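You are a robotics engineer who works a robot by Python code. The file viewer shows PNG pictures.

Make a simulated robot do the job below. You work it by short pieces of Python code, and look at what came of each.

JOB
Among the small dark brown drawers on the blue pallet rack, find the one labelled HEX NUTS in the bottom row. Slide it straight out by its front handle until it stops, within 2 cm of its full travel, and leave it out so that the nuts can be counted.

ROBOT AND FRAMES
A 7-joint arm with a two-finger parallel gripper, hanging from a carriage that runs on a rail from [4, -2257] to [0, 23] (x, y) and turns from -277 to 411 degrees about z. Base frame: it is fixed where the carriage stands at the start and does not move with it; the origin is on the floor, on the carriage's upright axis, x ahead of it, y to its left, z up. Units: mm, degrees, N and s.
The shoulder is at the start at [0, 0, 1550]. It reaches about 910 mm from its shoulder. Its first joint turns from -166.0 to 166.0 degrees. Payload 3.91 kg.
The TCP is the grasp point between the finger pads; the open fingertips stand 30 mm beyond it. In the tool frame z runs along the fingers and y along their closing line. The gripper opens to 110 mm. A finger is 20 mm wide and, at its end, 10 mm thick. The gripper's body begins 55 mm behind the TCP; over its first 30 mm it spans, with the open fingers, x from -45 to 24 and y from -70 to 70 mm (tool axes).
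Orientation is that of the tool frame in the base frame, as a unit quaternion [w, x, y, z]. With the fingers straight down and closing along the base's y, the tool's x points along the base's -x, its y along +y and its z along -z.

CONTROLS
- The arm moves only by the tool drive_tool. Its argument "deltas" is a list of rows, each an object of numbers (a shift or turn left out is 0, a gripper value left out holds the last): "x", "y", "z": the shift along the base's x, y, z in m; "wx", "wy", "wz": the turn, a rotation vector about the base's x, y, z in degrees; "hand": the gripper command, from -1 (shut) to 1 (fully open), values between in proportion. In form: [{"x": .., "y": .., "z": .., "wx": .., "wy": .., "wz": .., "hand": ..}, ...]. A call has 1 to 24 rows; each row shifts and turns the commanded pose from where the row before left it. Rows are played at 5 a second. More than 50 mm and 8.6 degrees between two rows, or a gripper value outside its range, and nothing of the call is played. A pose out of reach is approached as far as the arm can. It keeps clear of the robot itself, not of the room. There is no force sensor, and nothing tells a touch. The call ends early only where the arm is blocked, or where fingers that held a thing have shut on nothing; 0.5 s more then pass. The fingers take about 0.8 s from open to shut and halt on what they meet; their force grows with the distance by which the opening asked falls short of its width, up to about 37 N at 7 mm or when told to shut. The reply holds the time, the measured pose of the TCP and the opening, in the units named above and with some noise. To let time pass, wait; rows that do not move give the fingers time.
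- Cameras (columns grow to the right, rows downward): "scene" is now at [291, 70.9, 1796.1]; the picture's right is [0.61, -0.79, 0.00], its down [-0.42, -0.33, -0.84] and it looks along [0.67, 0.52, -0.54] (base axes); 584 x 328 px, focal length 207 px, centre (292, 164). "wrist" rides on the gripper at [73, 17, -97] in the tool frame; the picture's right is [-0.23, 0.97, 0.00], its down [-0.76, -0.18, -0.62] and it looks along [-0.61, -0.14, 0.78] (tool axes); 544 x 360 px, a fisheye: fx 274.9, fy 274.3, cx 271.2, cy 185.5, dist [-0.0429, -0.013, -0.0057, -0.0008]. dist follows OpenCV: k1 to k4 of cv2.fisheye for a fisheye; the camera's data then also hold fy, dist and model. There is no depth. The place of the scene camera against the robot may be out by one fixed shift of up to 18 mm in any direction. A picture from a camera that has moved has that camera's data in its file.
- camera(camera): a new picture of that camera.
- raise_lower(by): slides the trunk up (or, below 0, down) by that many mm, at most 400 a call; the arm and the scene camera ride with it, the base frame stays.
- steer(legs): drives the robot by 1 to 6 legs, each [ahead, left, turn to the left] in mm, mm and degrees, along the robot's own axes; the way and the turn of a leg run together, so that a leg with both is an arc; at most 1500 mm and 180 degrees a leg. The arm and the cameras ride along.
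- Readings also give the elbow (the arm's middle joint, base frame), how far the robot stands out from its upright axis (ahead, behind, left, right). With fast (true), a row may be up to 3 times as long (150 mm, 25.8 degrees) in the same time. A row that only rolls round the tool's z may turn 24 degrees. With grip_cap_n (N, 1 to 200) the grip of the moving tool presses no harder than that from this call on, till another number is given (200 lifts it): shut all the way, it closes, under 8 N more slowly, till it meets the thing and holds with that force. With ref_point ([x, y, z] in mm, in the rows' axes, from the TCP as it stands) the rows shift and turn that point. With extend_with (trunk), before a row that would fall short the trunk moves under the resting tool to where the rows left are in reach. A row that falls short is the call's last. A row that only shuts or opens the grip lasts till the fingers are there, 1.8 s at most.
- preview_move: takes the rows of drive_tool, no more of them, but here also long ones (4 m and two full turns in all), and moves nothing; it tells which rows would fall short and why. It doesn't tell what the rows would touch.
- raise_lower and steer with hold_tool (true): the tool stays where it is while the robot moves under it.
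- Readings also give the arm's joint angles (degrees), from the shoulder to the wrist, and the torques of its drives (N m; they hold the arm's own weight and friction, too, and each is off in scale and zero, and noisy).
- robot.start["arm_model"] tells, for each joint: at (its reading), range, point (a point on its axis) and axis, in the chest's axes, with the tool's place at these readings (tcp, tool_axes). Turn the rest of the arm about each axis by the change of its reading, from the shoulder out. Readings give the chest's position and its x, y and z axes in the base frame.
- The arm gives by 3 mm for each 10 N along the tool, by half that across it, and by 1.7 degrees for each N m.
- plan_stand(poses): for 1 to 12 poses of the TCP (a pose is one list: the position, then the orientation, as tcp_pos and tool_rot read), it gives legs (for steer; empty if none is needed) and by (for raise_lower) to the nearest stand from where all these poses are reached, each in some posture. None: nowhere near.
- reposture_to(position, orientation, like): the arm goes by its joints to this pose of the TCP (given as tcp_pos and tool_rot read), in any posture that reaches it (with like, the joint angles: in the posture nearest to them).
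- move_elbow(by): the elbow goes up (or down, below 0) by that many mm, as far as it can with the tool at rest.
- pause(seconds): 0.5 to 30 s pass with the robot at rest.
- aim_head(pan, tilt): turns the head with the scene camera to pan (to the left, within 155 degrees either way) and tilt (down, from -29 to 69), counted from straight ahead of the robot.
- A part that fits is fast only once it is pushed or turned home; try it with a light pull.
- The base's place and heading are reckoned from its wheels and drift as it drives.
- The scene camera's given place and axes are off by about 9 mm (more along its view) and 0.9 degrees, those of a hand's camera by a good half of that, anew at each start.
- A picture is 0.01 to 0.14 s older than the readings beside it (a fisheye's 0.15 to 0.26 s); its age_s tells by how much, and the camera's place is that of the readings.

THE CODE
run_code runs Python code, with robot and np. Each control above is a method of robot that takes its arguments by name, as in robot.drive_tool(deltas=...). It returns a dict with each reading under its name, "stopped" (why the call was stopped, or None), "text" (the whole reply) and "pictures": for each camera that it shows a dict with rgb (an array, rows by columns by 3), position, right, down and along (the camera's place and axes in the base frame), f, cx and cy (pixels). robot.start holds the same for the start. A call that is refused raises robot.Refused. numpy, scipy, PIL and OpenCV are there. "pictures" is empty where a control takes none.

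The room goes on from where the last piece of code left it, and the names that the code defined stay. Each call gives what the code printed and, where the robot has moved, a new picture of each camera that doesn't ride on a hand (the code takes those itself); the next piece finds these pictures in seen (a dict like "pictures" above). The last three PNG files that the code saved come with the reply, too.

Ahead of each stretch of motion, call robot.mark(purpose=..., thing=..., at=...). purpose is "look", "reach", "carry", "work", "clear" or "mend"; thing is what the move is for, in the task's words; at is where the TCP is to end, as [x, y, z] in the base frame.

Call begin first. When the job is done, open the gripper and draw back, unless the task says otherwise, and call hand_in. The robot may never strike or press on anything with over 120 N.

Request:
begin()

```text
The code runs in /workdir/runs/start0.
time_s: 0.0
tcp_pos: [468.0, 58.5, 1541.8]
tool_rot: [-0.001, 0.001, 1.0, 0.0]
finger_gap: 110.1
joint angles: [44.3, 106.6, -74.1, 99.3, 109.3, -102.3, 59.5]
joint torques: [0.58, 14.22, 8.71, -1.83, -0.02, -0.12, 0.05]
elbow: [266.0, -208.8, 1661.2]
trunk travel left (down, up): [-472.0, 108.0]
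robot x, y, heading: [-3.4, 1.5, -0.1]
stands out: [520.0, 100.0, 133.0, 279.0]
chest position: [-1.3, 0.6, 1549.8]
chest axes: [[1.0, 0.0, 0.0], [0.0, 1.0, 0.0], [0.0, 0.0, 1.0]]
head pan, tilt: [37.9, 32.5]
at 0 s; pictures: scene
```

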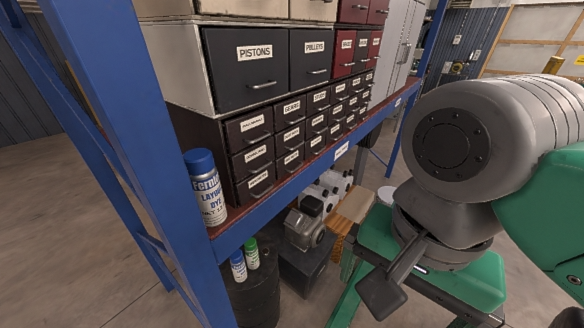

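```python
import json, cv2
from PIL import Image
s=robot.start
for k,v in s.items():
    if k not in('pictures',): print(k, v)
r=robot.camera(camera='scene'); p=r['pictures']['scene']
print({k:v for k,v in p.items() if k!='rgb'})
P0=p
Image.fromarray(p['rgb']).resize((1752,984),Image.LANCZOS).save('s0.png')
Image.fromarray(p['rgb'][60:220,200:400]).resize((1400,1120),Image.BICUBIC).save('s0c.png')
r=robot.camera(camera='wrist'); w=r['pictures']['wrist']
W0=w
print({k:v for k,v in w.items() if k!='rgb'})
Image.fromarray(w['rgb']).resize((1088,720),Image.LANCZOS).save('w0.png')
```

```text
stopped None
text time_s: 0.0
tcp_pos: [468.0, 58.5, 1541.8]
tool_rot: [-0.001, 0.001, 1.0, 0.0]
finger_gap: 110.1
joint angles: [44.3, 106.6, -74.1, 99.3, 109.3, -102.3, 59.5]
joint torques: [0.58, 14.22, 8.71, -1.83, -0.02, -0.12, 0.05]
elbow: [266.0, -208.8, 1661.2]
trunk travel left (down, up): [-472.0, 108.0]
robot x, y, heading: [-3.4, 1.5, -0.1]
stands out: [520.0, 100.0, 133.0, 279.0]
chest position: [-1.3, 0.6, 1549.8]
chest axes: [[1.0, 0.0, 0.0], [0.0, 1.0, 0.0], [0.0, 0.0, 1.0]]
head pan, tilt: [37.9, 32.5]
time_s 0.0
tcp_pos [468.0, 58.5, 1541.8]
tool_rot [-0.001, 0.001, 1.0, 0.0]
finger_gap 110.1
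joint angles [44.3, 106.6, -74.1, 99.3, 109.3, -102.3, 59.5]
joint torques [0.58, 14.22, 8.71, -1.83, -0.02, -0.12, 0.05]
elbow [266.0, -208.8, 1661.2]
trunk travel left (down, up) [-472.0, 108.0]
robot x, y, heading [-3.4, 1.5, -0.1]
stands out [520.0, 100.0, 133.0, 279.0]
chest position [-1.3, 0.6, 1549.8]
chest axes [[1.0, 0.0, 0.0], [0.0, 1.0, 0.0], [0.0, 0.0, 1.0]]
head pan, tilt [37.9, 32.5]
arm_model {'at': [44.27, 106.55, -74.05, 99.27, 109.34, -102.34, 59.48], 'range': [[-164.0, 164.0], [-66.0, 124.0], [-147.0, 147.0], [2.0, 147.0], [-164.0, 164.0], [-115.0, 115.0], [-172.0, 172.0]], 'point': [[0.0, 0.0, 102.8], [0.0, 0.0, 0.0], [73.2, -71.4, 30.4], [267.2, -210.1, 111.2], [351.0, -137.6, 146.9], [467.3, 59.4, 197.1], [467.3, 59.4, 127.1]], 'axis': [[0.0, 0.0, -1.0], [-0.698, -0.7161, 0.0], [0.6864, -0.6691, 0.2849], [-0.3879, -0.0056, 0.9217], [0.4965, 0.8412, 0.2141], [0.8612, -0.5083, 0.0001], [0.0002, 0.0002, -1.0]], 'slides': [False, False, False, False, False, False, False], 'tcp': [467.3, 59.4, -7.9], 'tool_axes': [[-1.0, 0.0006, -0.0002], [0.0006, 1.0, 0.0002], [0.0002, 0.0002, -1.0]]}
{'position': array([ 291. ,   70.9, 1796.1]), 'right': array([ 0.6144, -0.789 ,  0.    ]), 'down': array([-0.4237, -0.3299, -0.8436]), 'along': array([ 0.6656,  0.5183, -0.537 ]), 'f': 206.8, 'cx': 292.0, 'cy': 164.0, 'age_s': 0.024}
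{'position': array([ 393.5,   75.9, 1639.6]), 'right': array([ 0.2281,  0.9736, -0.0016]), 'down': array([ 0.7608, -0.1772,  0.6243]), 'along': array([ 0.6076, -0.1436, -0.7812]), 'f': 274.9, 'cx': 271.2, 'cy': 185.5, 'fy': 274.3, 'dist': array([-0.0429, -0.013 , -0.0057, -0.0008]), 'model': 'fisheye', 'age_s': 0.215}
at 0 s; pictures: s0.png, s0c.png, w0.png
```

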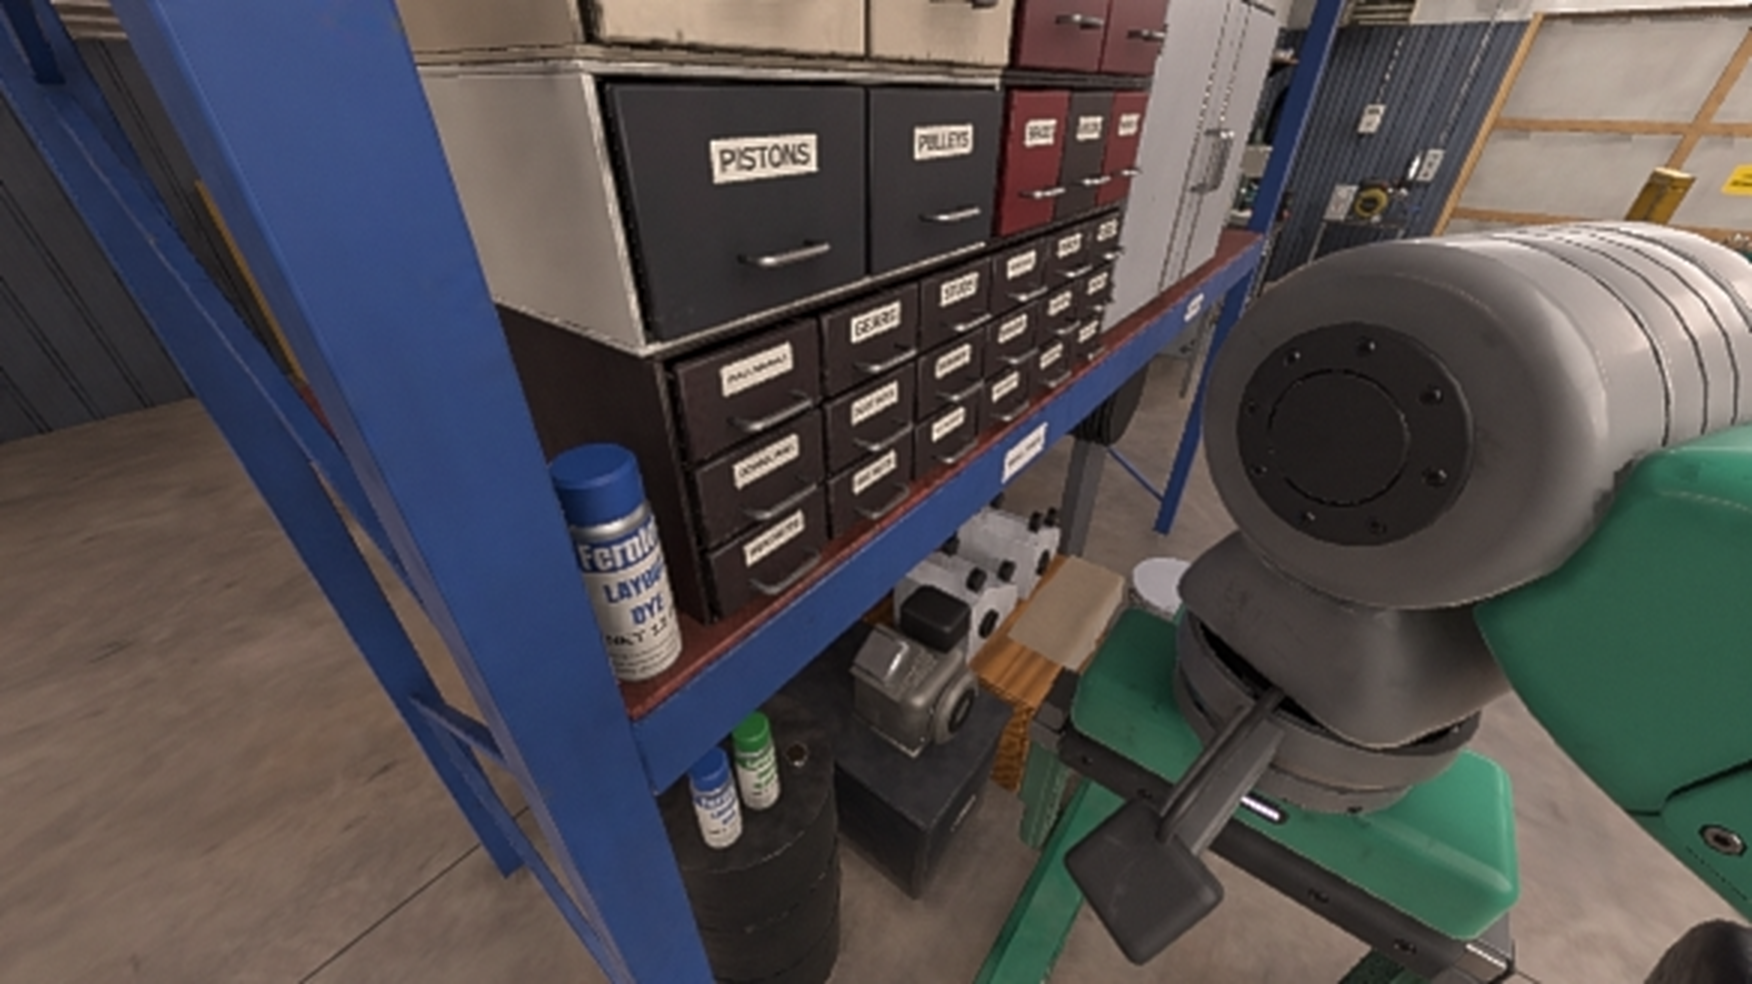

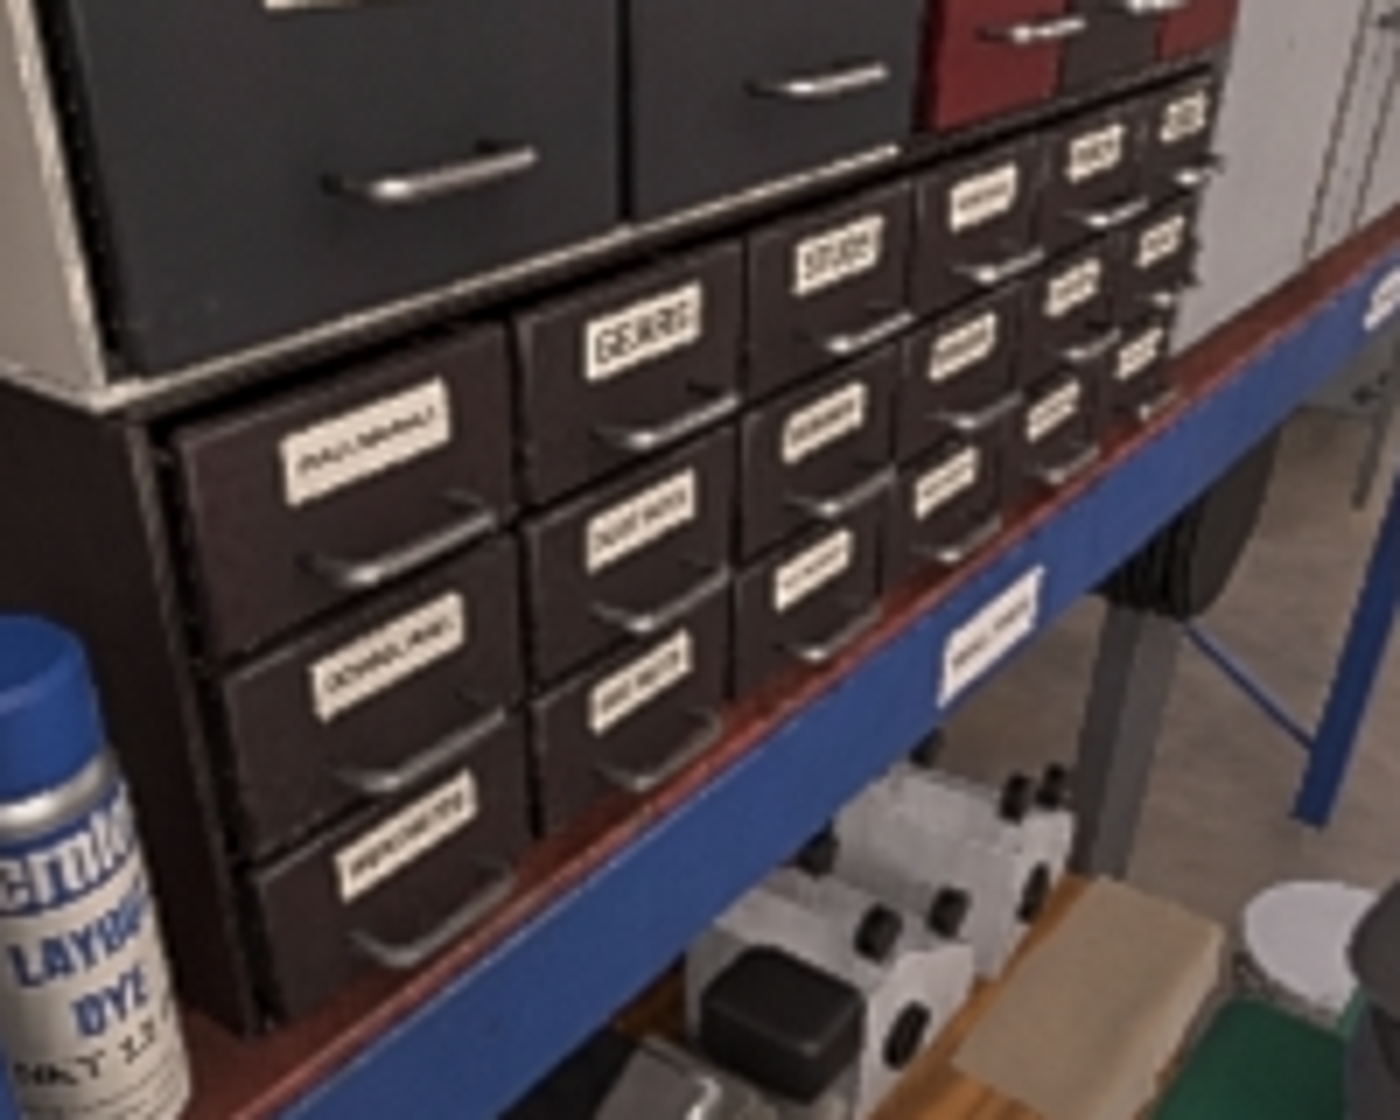

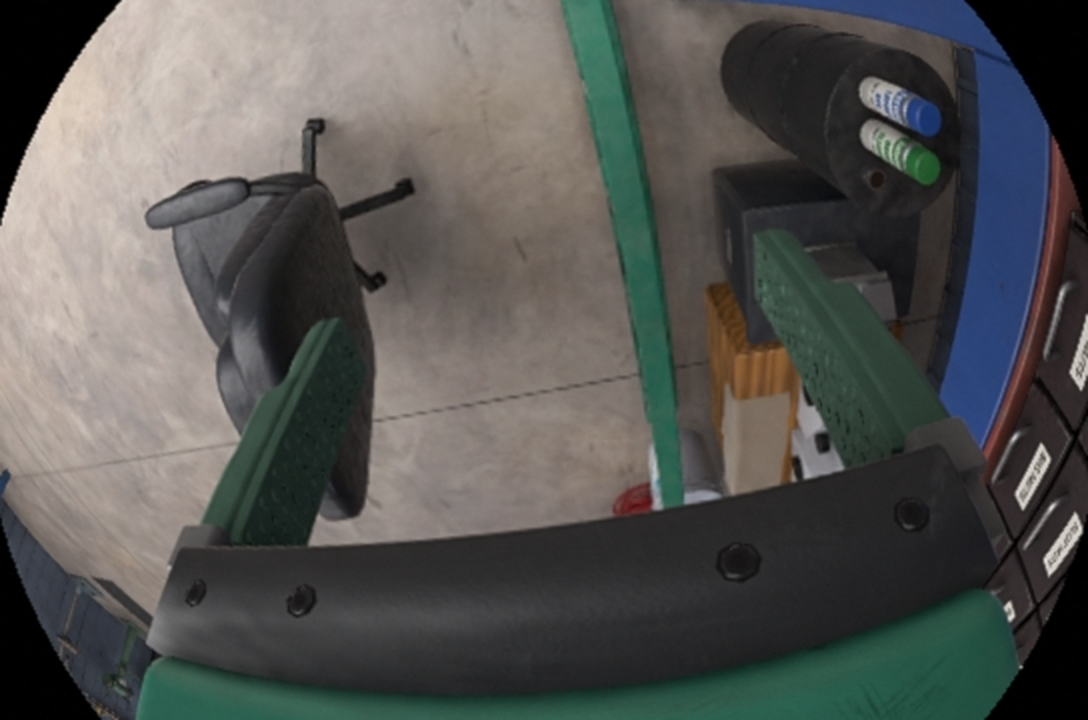

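```python
def stack(cam,n=6):
    ps=[robot.camera(camera=cam)['pictures'][cam] for _ in range(n)]
    p=dict(ps[-1]); p['rgb']=np.mean([q['rgb'].astype(np.float32) for q in ps],0)
    for k in('position','right','down','along'): p[k]=np.mean([q[k] for q in ps],0)
    return p
def ray(p,u,v):
    if p.get('model')=='fisheye':
        K=np.array([[p['f'],0,p['cx']],[0,p['fy'],p['cy']],[0,0,1.]])
        x=(u-p['cx'])/p['f'];y=(v-p['cy'])/p['fy'];td=np.hypot(x,y);k=p['dist'];t=td
        for _ in range(30):
            t-= (t*(1+k[0]*t**2+k[1]*t**4+k[2]*t**6+k[3]*t**8)-td)/(1+3*k[0]*t**2+5*k[1]*t**4+7*k[2]*t**6+9*k[3]*t**8)
        c=np.array([x/td*np.sin(t),y/td*np.sin(t),np.cos(t)])
    else:
        c=np.array([(u-p['cx'])/p['f'],(v-p['cy'])/p['f'],1.])
    d=c[0]*p['right']+c[1]*p['down']+c[2]*p['along']
    return d/np.linalg.norm(d)
def proj(p,X):
    X=np.asarray(X,float)-p['position']
    x=X@p['right'];y=X@p['down'];z=X@p['along']
    if p.get('model')=='fisheye':
        r=np.hypot(x,y)+1e-9;t=np.arctan2(r,z);k=p['dist']
        td=t*(1+k[0]*t**2+k[1]*t**4+k[2]*t**6+k[3]*t**8)
        return np.stack([p['cx']+p['f']*td*x/r,p['cy']+p['fy']*td*y/r],-1)
    return np.stack([p['cx']+p['f']*x/z,p['cy']+p['f']*y/z],-1)
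def tri(obs):
    A=np.zeros((3,3));b=np.zeros(3)
    for p,u,v in obs:
        d=ray(p,u,v);M=np.eye(3)-np.outer(d,d);A+=M;b+=M@p['position']
    X=np.linalg.solve(A,b)
    return X,[np.round(proj(p,X)-[u,v],1) for p,u,v in obs]
def ortho(p,y,x0,x1,z0,z1,sc=3):
    xs=np.arange(x0,x1,1/sc);zs=np.arange(z1,z0,-1/sc)
    X,Z=np.meshgrid(xs,zs);uv=proj(p,np.stack([X,np.full_like(X,y),Z],-1)).astype(np.float32)
    return cv2.remap(p['rgb'].astype(np.float32),uv[...,0],uv[...,1],cv2.INTER_CUBIC).clip(0,255).astype(np.uint8)
def crop(p,u0,u1,v0,v1,sc,name,g=1.0):
    a=p['rgb'][v0:v1,u0:u1].astype(np.float32)
    a=255*(a/255)**g
    a=cv2.resize(a,None,fx=sc,fy=sc,interpolation=cv2.INTER_CUBIC).clip(0,255).astype(np.uint8)
    Image.fromarray(a).save(name)
S0=stack('scene');W0=stack('wrist')
crop(W0,464,544,110,330,6,'a.png',0.7)
print(tri([(S0,200+640/7-.5,60+682/7-.5),(W0,1032/2-.5,476/2-.5)]))
print(tri([(S0,200+640/7-.5,60+522/7-.5),(W0,1064/2-.5,545/2-.5)]))
X=tri([(S0,200+640/7-.5,60+682/7-.5),(W0,1032/2-.5,476/2-.5)])[0]
Image.fromarray(ortho(S0,X[1],380,1300,1450,1800,2)).save('b.png')
Image.fromarray(ortho(W0,X[1],400,900,1450,1750,3)).save('c.png')
```

```text
(array([ 731.7668183 ,  418.46801973, 1465.14932745]), [array([-0.,  0.]), array([-0.,  0.])])
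(array([ 725.94657877,  413.7129285 , 1546.61373711]), [array([-0.,  0.]), array([-0.1,  0.1])])
at 0 s; pictures: a.png, b.png, c.png
```

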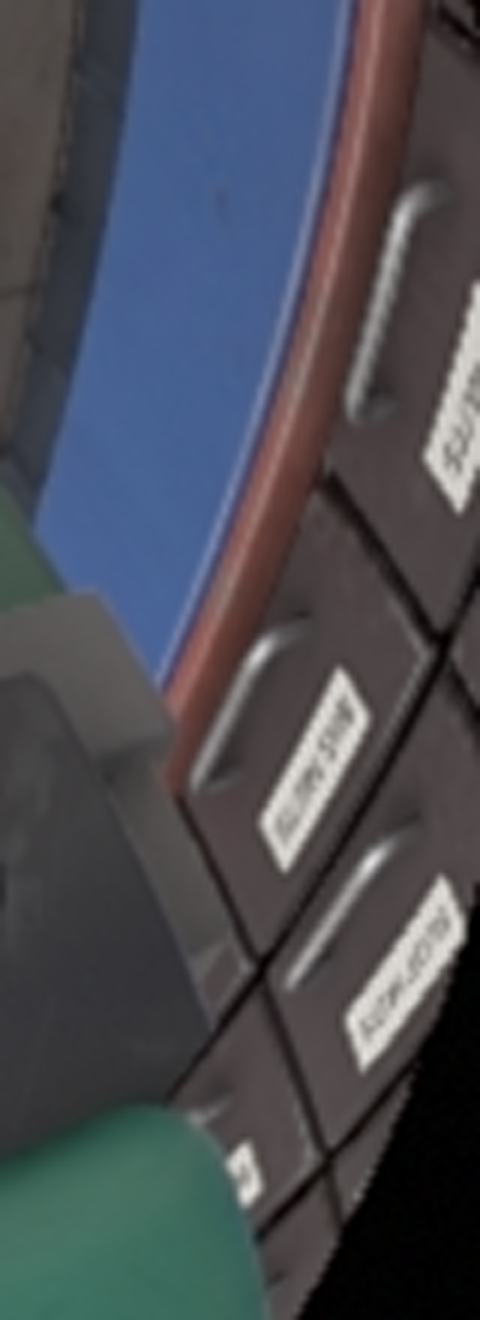

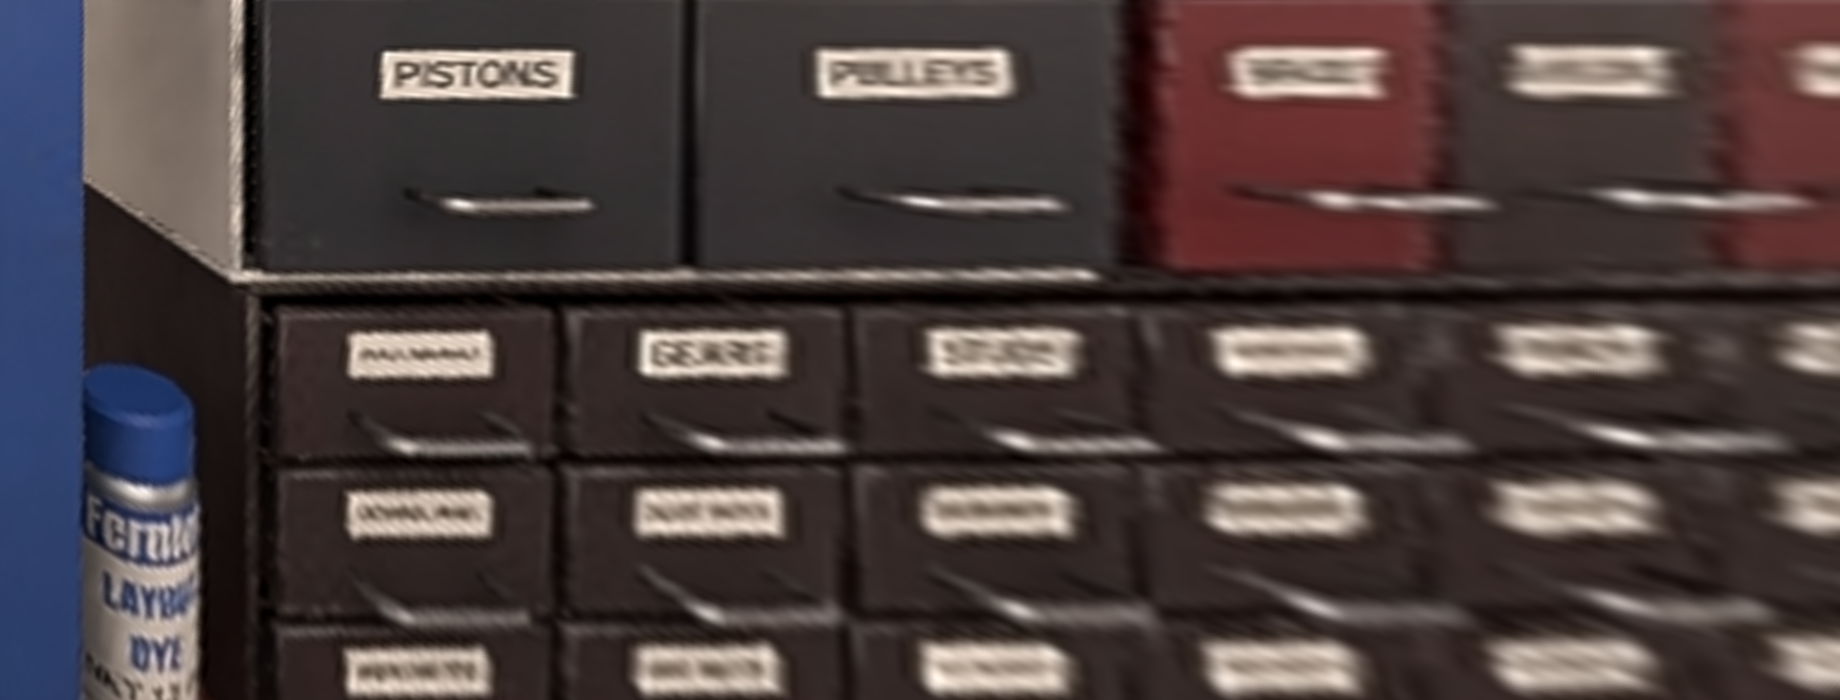

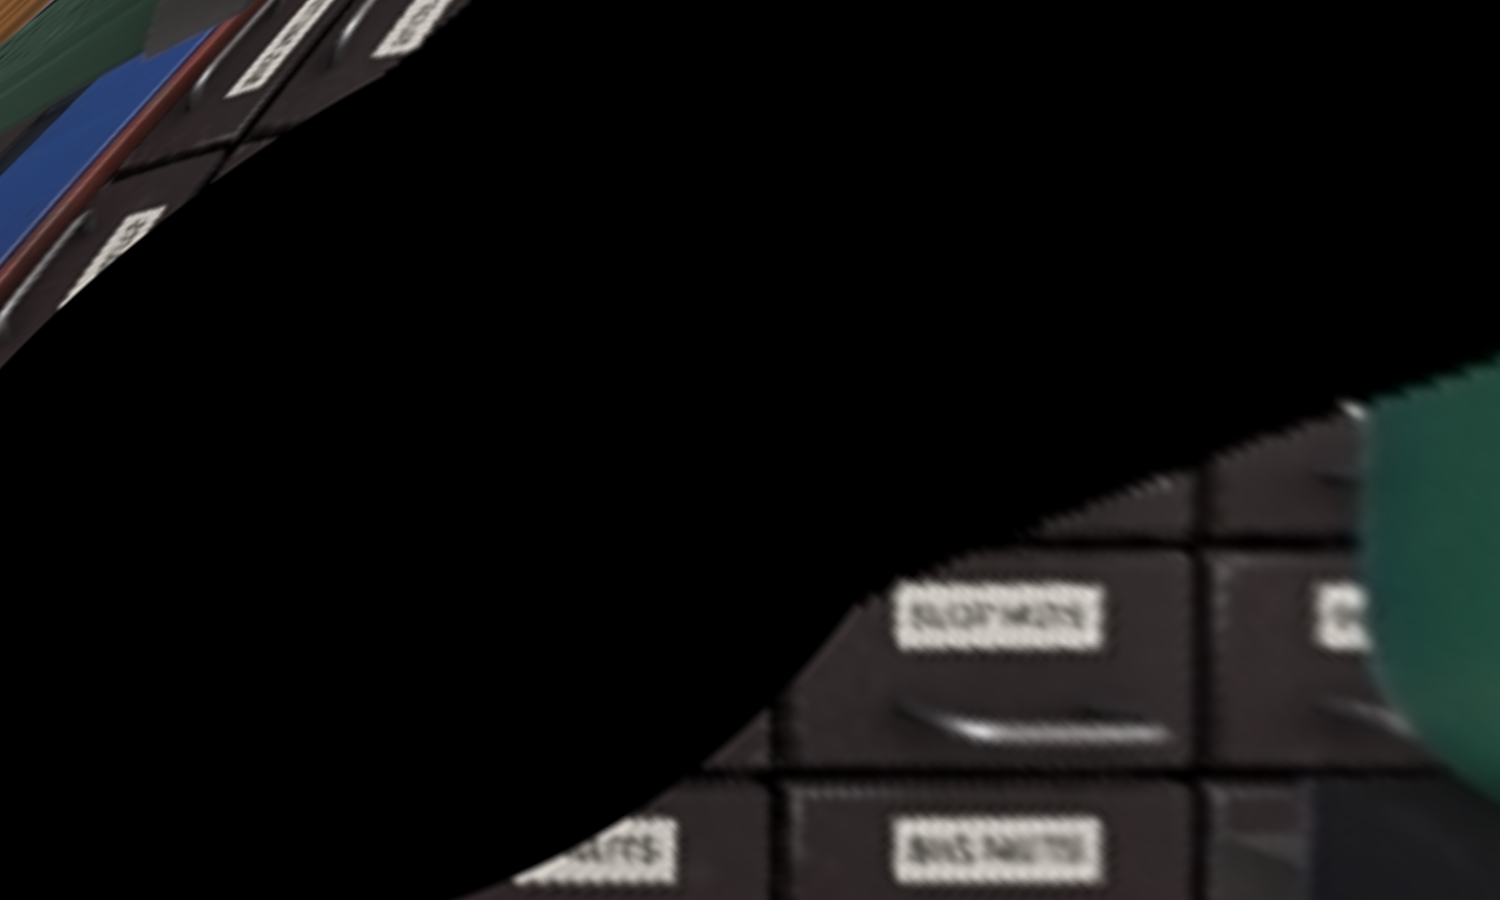

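```python
Image.fromarray(ortho(S0,416,480,1450,1330,1680,2)).save('b.png')
Image.fromarray(ortho(W0,416,480,900,1330,1600,4)).save('c.png')
crop(S0,235,375,100,210,11,'a.png',0.8)
```

```text
at 0 s; pictures: b.png, c.png, a.png
```

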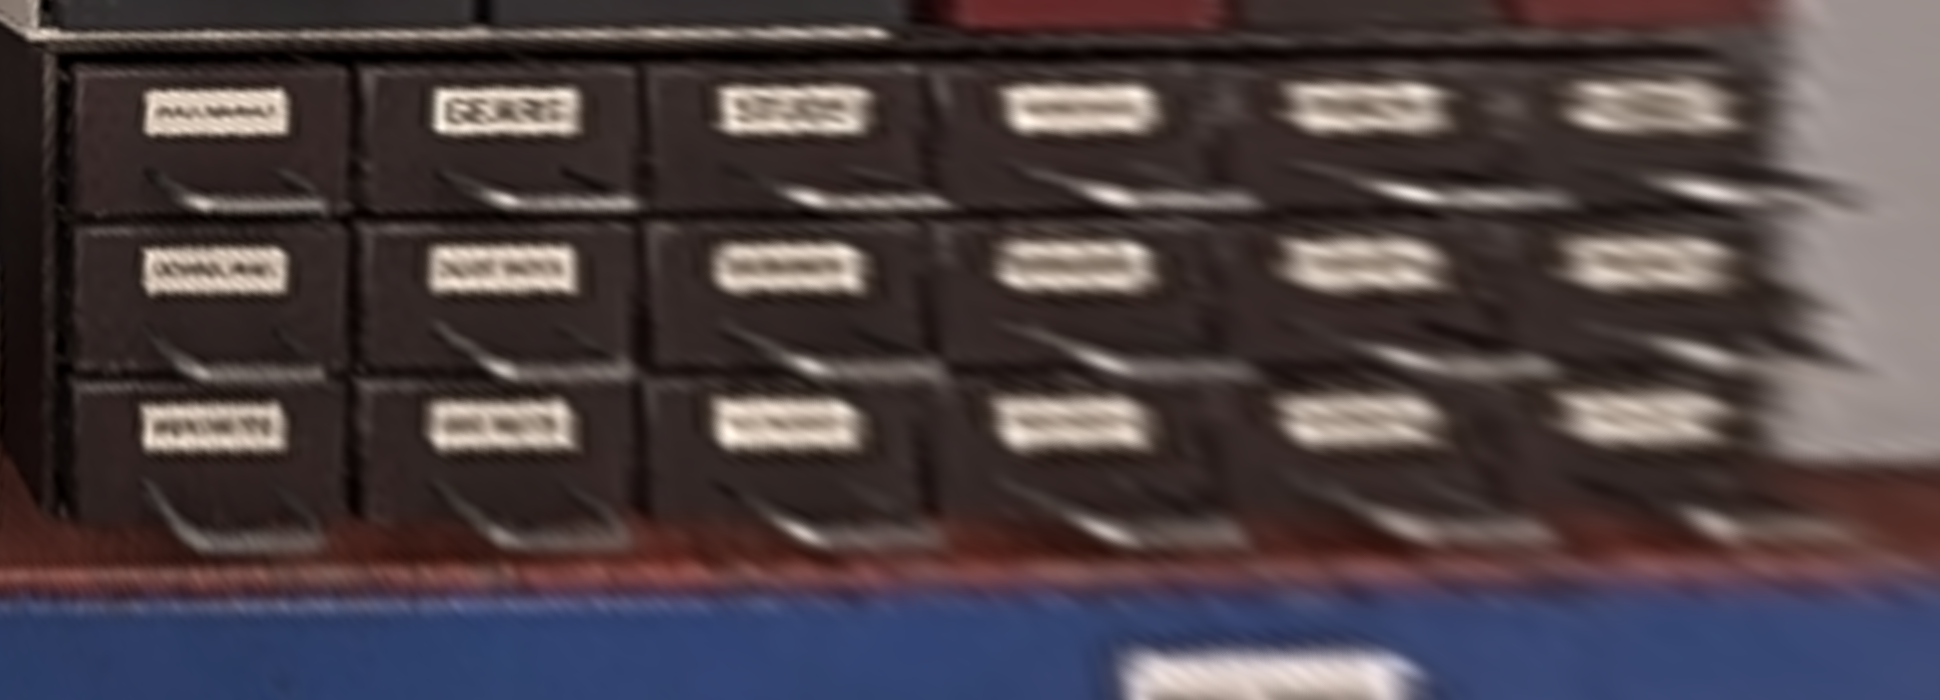

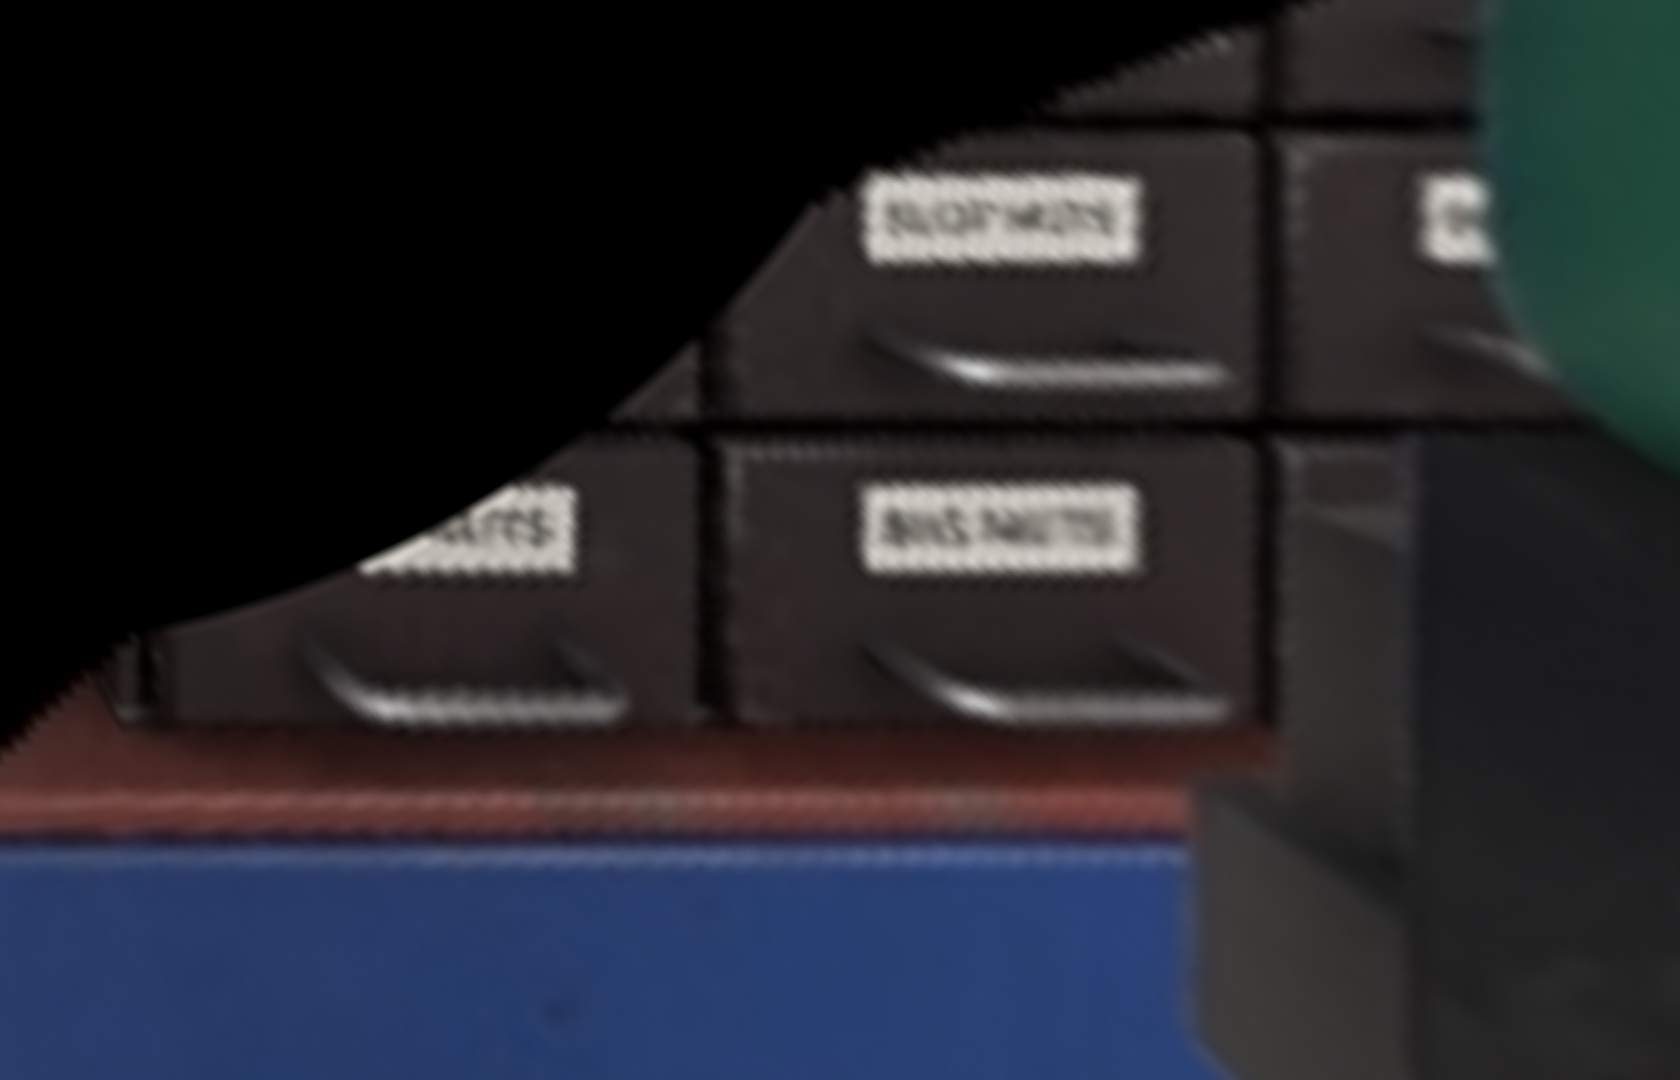

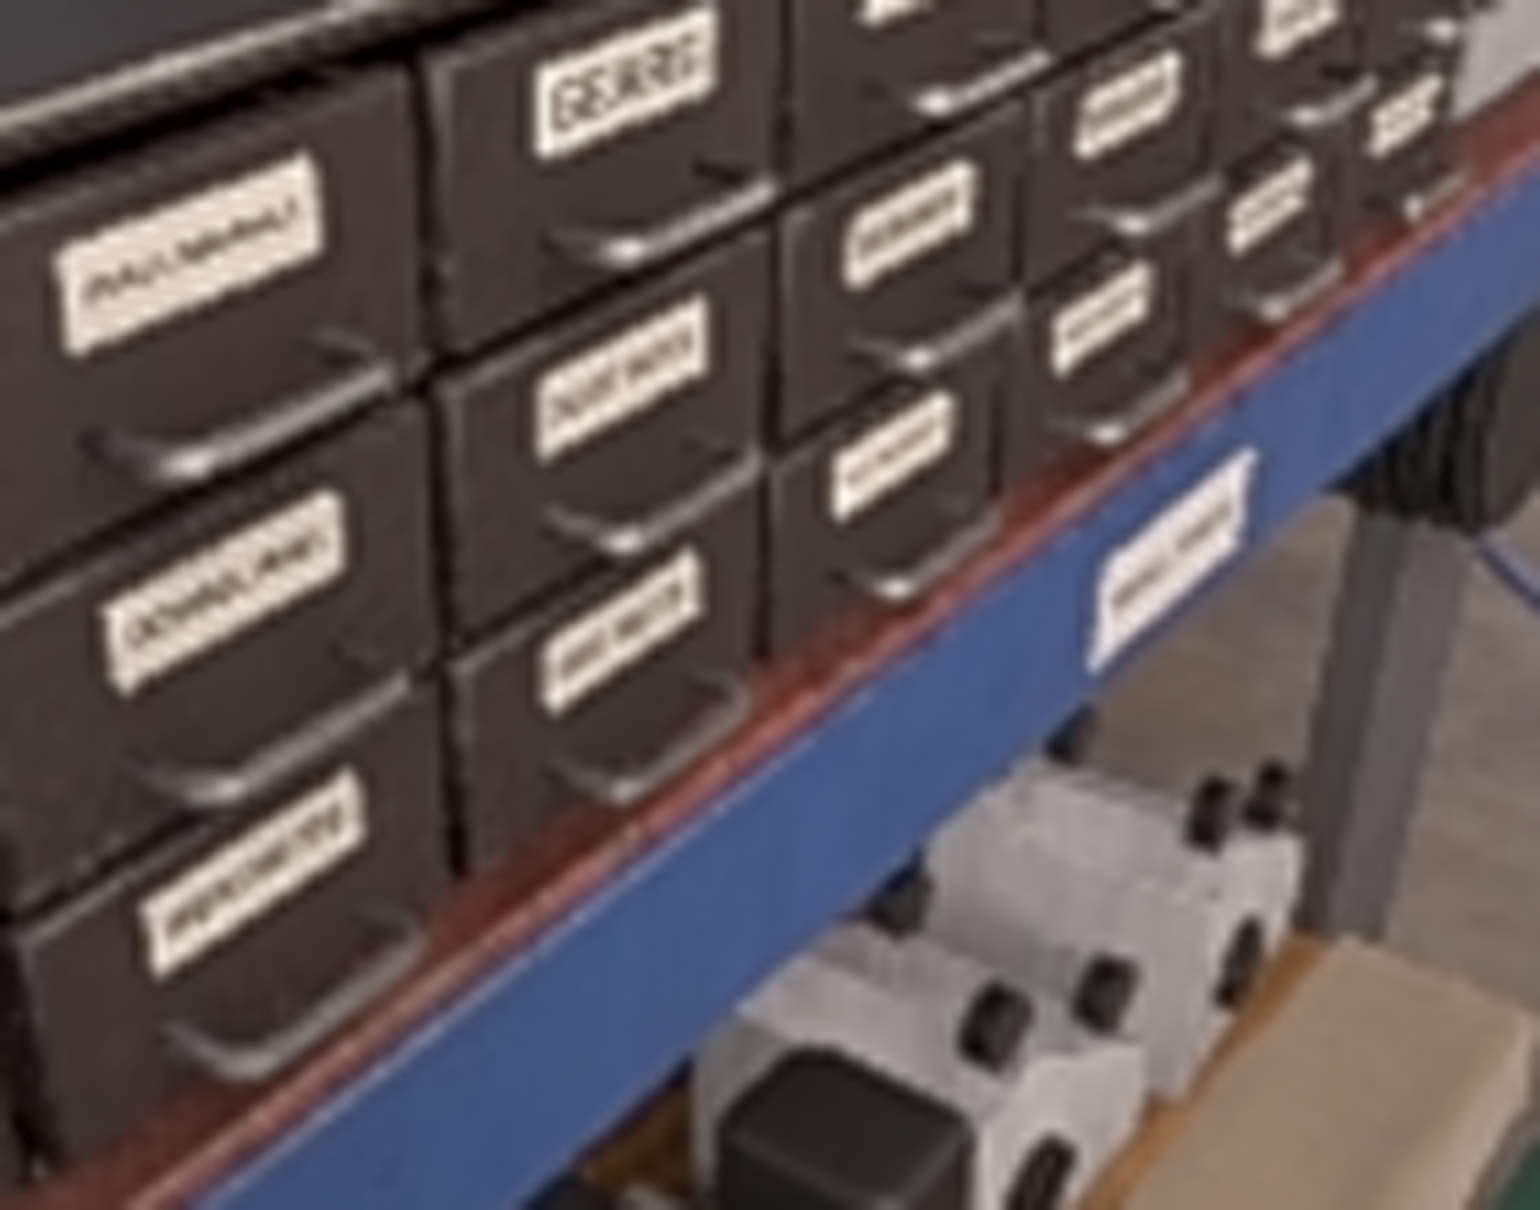

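```python
from scipy.spatial.transform import Rotation as Rot
def onplane(p,u,v,ax,val):
    d=ray(p,u,v);t=(val-p['position'][ax])/d[ax];return p['position']+t*d
def from_ortho(p,y,x,z,ax,val):
    d=np.array([x,y,z])-p['position'];t=(val-p['position'][ax])/d[ax];return p['position']+t*d
# handle bar, assuming z of its feet
print('bar W',from_ortho(W0,416,480+495/4,1600-708/4,2,1438))
print('bar S',from_ortho(S0,416,480+255/2,1680-543/2,2,1436))
print('shelf edge W',from_ortho(W0,416,600,1600-800/4,2,1418))
print('beam top W',from_ortho(W0,416,600,1600-855/4,2,1404))
# green bar: planes through its edge in both pictures
def plane(p,a,b):
    n=np.cross(ray(p,*a),ray(p,*b));n/=np.linalg.norm(n);return n,n@p['position']
n1,d1=plane(S0,(1100/3,790/3),(1010/3,980/3));n2,d2=plane(W0,(293,2),(334,248))
for x in(400,800,1200):print('green',np.linalg.solve([n1,n2,[1,0,0]],[d1,d2,x]))
print('green on floor',onplane(W0,293,2,2,80),onplane(W0,334,248,2,80),onplane(S0,1100/3,790/3,2,80),onplane(S0,1010/3,980/3,2,80))
print('cabinet side back',onplane(S0,497/3,303/3,0,503),onplane(S0,645/3,355/3,0,503))
print(robot.preview_move(deltas=[dict(x=.12,y=.21,z=-.10,wx=90),dict(y=.11),dict(y=-.3)])['text'])
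print(robot.preview_move(deltas=[dict(x=.12,y=.21,z=-.085,wx=82),dict(y=.11,z=-.015),dict(y=-.4)])['text'])
```

```text
bar W [ 589.18975069  392.44736842 1438.        ]
bar S [ 585.04450464  391.51535088 1436.        ]
shelf edge W [ 584.48664441  390.44991653 1418.        ]
beam top W [ 585.53236629  392.17219262 1404.        ]
green [400.         147.4903588  678.61663479]
green [ 800.          220.59455275 -310.30864897]
green [ 1200.           293.6987467  -1299.23393272]
green on floor [400.60713271 192.09045883  80.        ] [2467.57187965  189.10674805   80.        ] [1536.65280563  207.43442189   80.        ] [955.71225719 197.24300899  80.        ]
cabinet side back [ 503.          627.41269385 1654.54303008] [ 503.          424.60532155 1655.92047096]
every row is in reach
every row is in reach
at 0 s; pictures: scene
```

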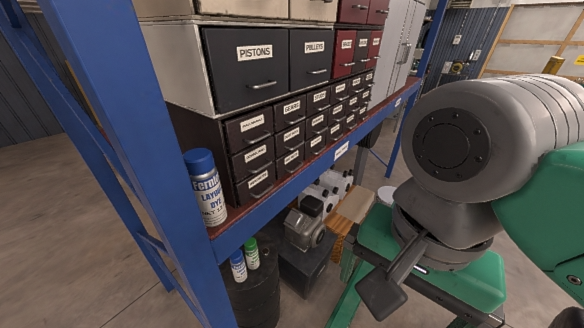

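```python
def hand(g): return float(np.clip(-1+2*g/110,-1,1))
def Rq(q): return Rot.from_quat([q[1],q[2],q[3],q[0]])
def ease(n,a=0.25):
    t=(np.arange(n)+.5)/n;v=np.minimum(1,np.minimum(t,1-t)/a);return v/v.sum()
def rows(dp,rv=(0,0,0),n=10,g0=None,g1=None):
    out=[];c=0
    for w in ease(n):
        c+=w
        r=dict(x=dp[0]*w/1e3,y=dp[1]*w/1e3,z=dp[2]*w/1e3,wx=rv[0]*w,wy=rv[1]*w,wz=rv[2]*w)
        if g1 is not None: r['hand']=hand(g0+(g1-g0)*c)
        out.append({k:float(v) for k,v in r.items()})
    return out
Rg=Rot.from_matrix(np.array([[-1,0,0],[0,0,1],[0,1,0]]).T)
pre=np.array([587,290,1441.])
rv=(Rg*Rq(s['tool_rot']).inv()).as_rotvec(degrees=True);print(rv)
rw=rows(pre-np.array(s['tcp_pos']),rv,16,110,22)
print(robot.preview_move(deltas=rw)['text'])
robot.mark(purpose='reach',thing='front handle of the HEX NUTS drawer',at=[587,380,1438])
r=robot.drive_tool(deltas=rw);print(r['text'])
W1=stack('wrist');S1=stack('scene');R1=r
crop(W1,0,544,0,360,3,'a.png',0.8)
Image.fromarray(ortho(W1,416,480,900,1370,1600,4)).save('c.png')
```

```text
[89.99993459 -0.17999987  0.        ]
every row is in reach
time_s: 3.8
tcp_pos: [587.0, 290.8, 1442.1]
tool_rot: [0.001, -0.001, 0.708, 0.707]
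finger_gap: 23.1
joint angles: [21.5, 55.1, -55.1, 74.6, 123.0, -57.4, 20.8]
joint torques: [0.52, 16.7, 6.27, 6.31, 1.04, 0.32, 0.14]
elbow: [292.1, -83.2, 1361.3]
joints allow a turn about the tool's z of: [170.0, -200.0]
trunk travel left (down, up): [-472.0, 108.0]
robot x, y, heading: [-3.4, 1.5, -0.1]
stands out: [640.0, 97.0, 321.0, 166.0]
chest position: [-1.3, 0.5, 1549.9]
chest axes: [[1.0, 0.0, 0.0], [0.0, 1.0, -0.0001], [0.0, 0.0001, 1.0]]
head pan, tilt: [37.9, 32.5]
at 4 s; pictures: scene, a.png, c.png
```

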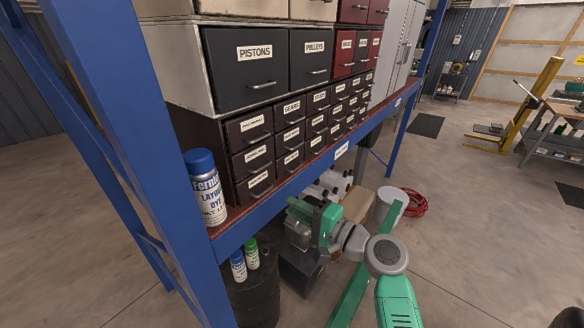

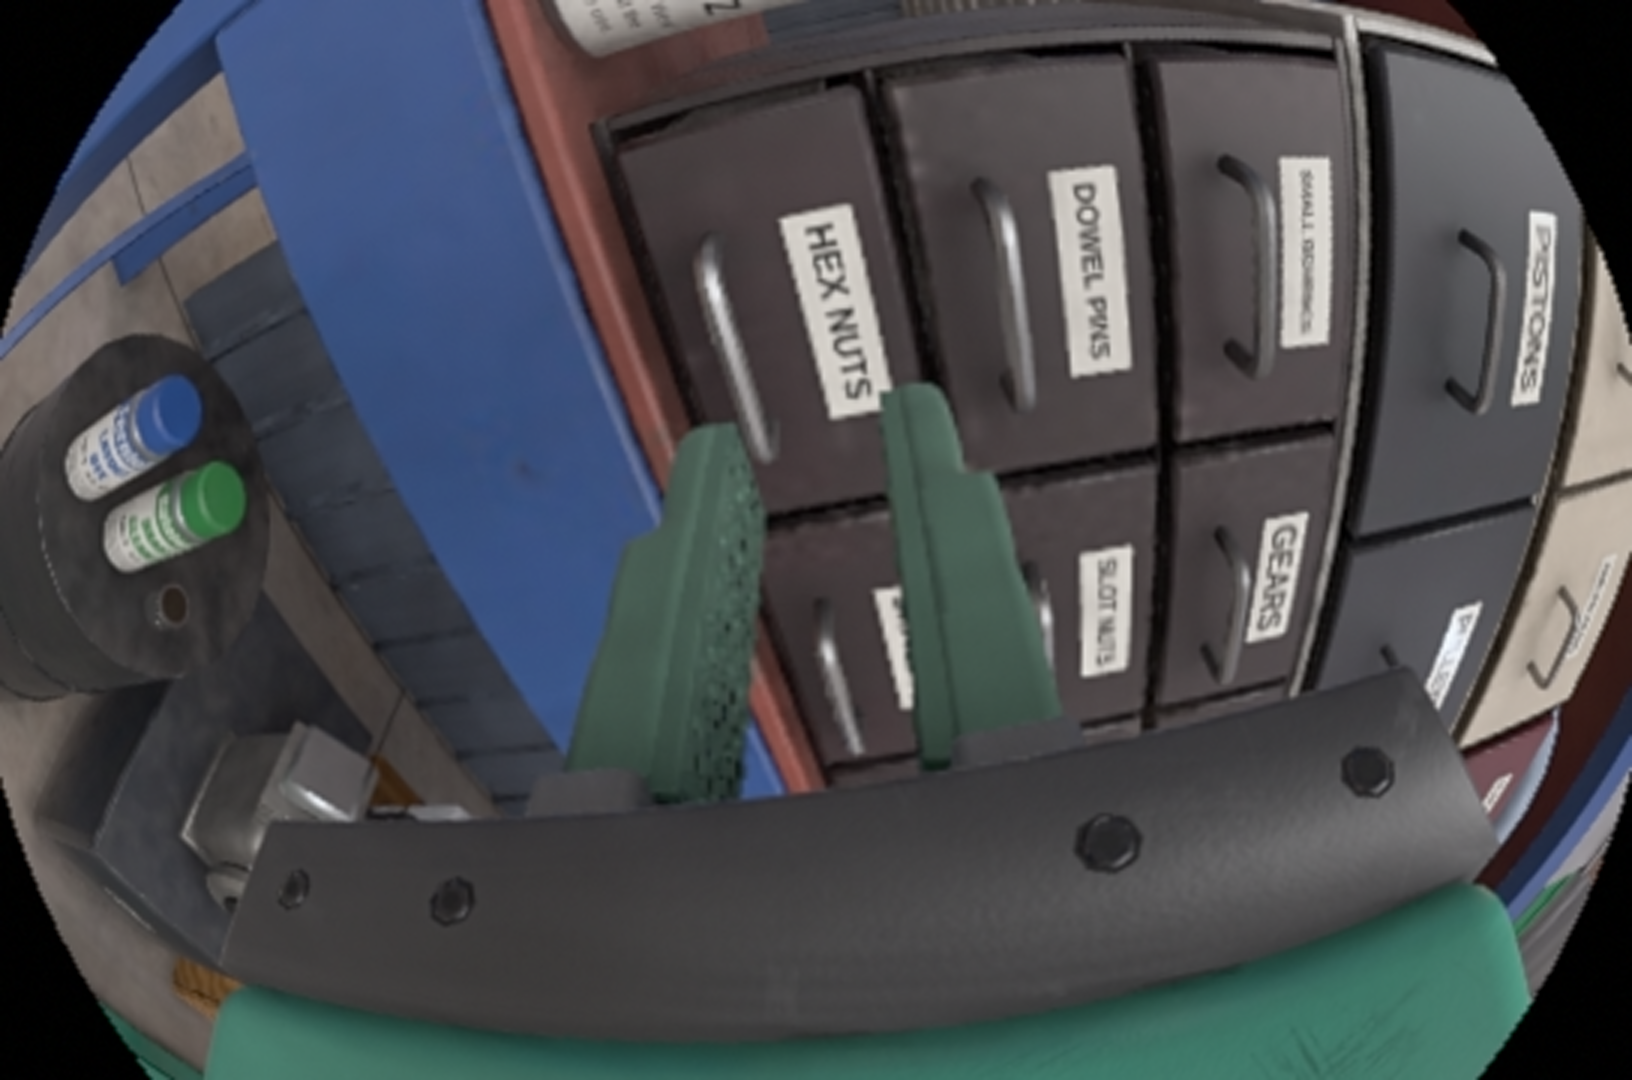

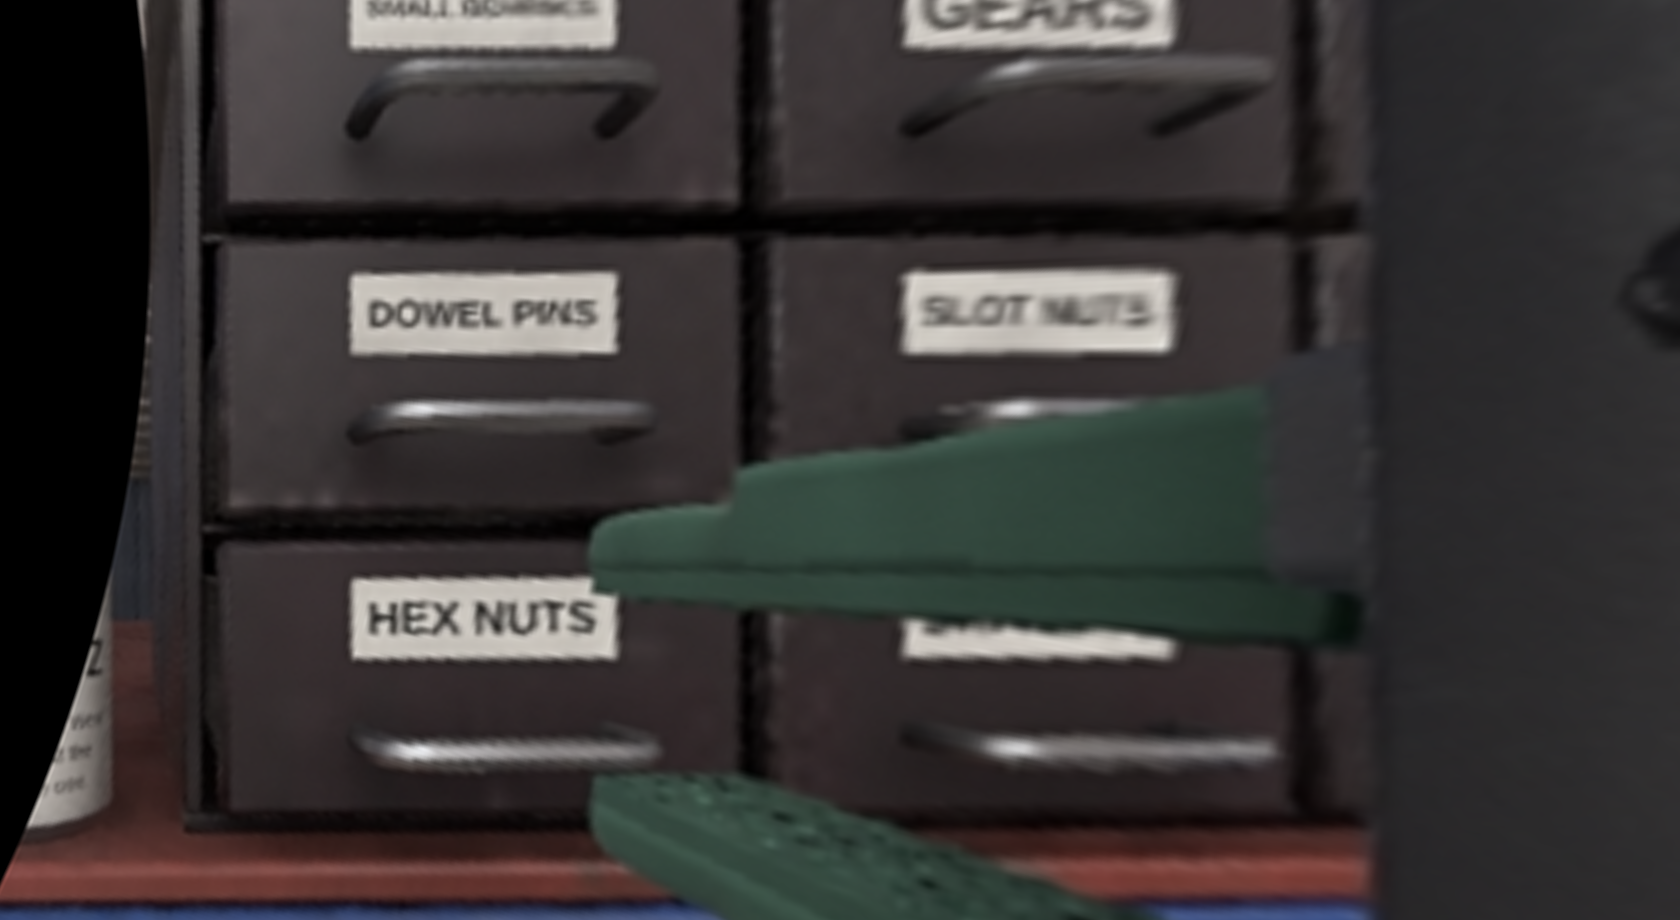

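```python
W1=stack('wrist')
print({k:v for k,v in W1.items() if k!='rgb'})
from scipy import ndimage as ndi
def labels(p,x0=480,x1=1200,z0=1400,z1=1820,sc=4,th=130):
    o=ortho(p,416,x0,x1,z0,z1,sc).astype(float).min(2)
    m=ndi.binary_fill_holes(ndi.binary_closing(o>th,iterations=4))
    l,n=ndi.label(m);out=[]
    for i in range(1,n+1):
        yy,xx=np.nonzero(l==i)
        if 900*sc*sc<len(xx)<3200*sc*sc:
            out.append((x0+xx.mean()/sc,z1-yy.mean()/sc,xx.std()*12**.5/sc,yy.std()*12**.5/sc))
    return np.array(out)
np.set_printoptions(precision=2,suppress=True)
for n,p in(('S0',S0),('W0',W0),('W1',W1)): print(n);print(labels(p))
def toolpt(r,x): return np.array(r['tcp_pos'])+Rq(r['tool_rot']).apply(x)
def overlay(p,pts,u0,u1,v0,v1,sc,name,g=.8):
    crop(p,u0,u1,v0,v1,sc,name,g);a=np.array(Image.open(name))
    for X in pts:
        uv=proj(p,X);cv2.circle(a,(int((uv[0]+.5-u0)*sc),int((uv[1]+.5-v0)*sc)),3,(255,0,0),-1)
    Image.fromarray(a).save(name)
def fpts(r):
    g=r['finger_gap']/2
    return [toolpt(r,[x,sg*(g+t),z]) for x in(-10,10) for sg in(-1,1) for t in(0,10) for z in(30,0,-30)]
overlay(W1,fpts(R1),160,400,100,300,6,'a.png')
overlay(W0,fpts(s),60,520,90,300,3,'b.png')
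overlay(S1,fpts(R1),270,370,180,260,14,'c.png')
```

```text
{'position': array([ 512.5,  192.5, 1458.5]), 'right': array([0.222 , 0.0017, 0.9751]), 'down': array([ 0.7621, -0.6242, -0.1725]), 'along': array([ 0.6083,  0.7813, -0.1398]), 'f': 274.9, 'cx': 271.2, 'cy': 185.5, 'fy': 274.3, 'dist': array([-0.0429, -0.013 , -0.0057, -0.0008]), 'model': 'fisheye', 'age_s': 0.205}
S0
[[1168.64 1764.9    64.98   24.83]
 [1027.45 1764.48   69.07   23.39]
 [ 832.57 1763.81   94.36   22.96]
 [ 615.91 1763.27   93.93   23.01]
 [1162.79 1626.79   67.91   21.57]
 [1019.64 1626.09   69.71   21.15]
 [ 876.14 1625.42   69.42   21.79]
 [ 732.46 1624.71   70.17   21.38]
 [ 587.93 1624.08   69.45   20.94]
 [1160.01 1548.22   67.95   23.32]
 [1019.08 1547.2    71.16   24.66]
 [ 874.39 1546.56   68.67   21.03]
 [ 731.26 1545.88   70.09   20.97]
 [ 587.45 1545.14   69.1    20.43]
 [1158.09 1470.42   65.55   20.41]
 [1014.59 1469.11   68.31   21.53]
 [ 872.28 1468.43   67.49   21.83]
 [ 730.28 1467.68   67.87   21.04]
 [ 586.26 1466.54   68.05   20.77]]
W0
[[ 730.23 1545.39   66.73   20.22]
 [ 729.92 1468.03   66.68   20.21]]
W1
[[ 667.21 1803.3   120.08   27.25]
 [ 826.06 1734.21   74.61   23.45]
 [ 625.77 1733.09   90.18   22.65]
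 [ 739.6  1598.58   66.43   19.91]
 [ 600.48 1598.28   66.29   19.96]
 [ 739.38 1522.16   66.15   19.81]
 [ 600.78 1521.74   65.97   19.61]
 [ 600.27 1445.37   64.84   19.33]]
at 4 s; pictures: a.png, b.png, c.png
```

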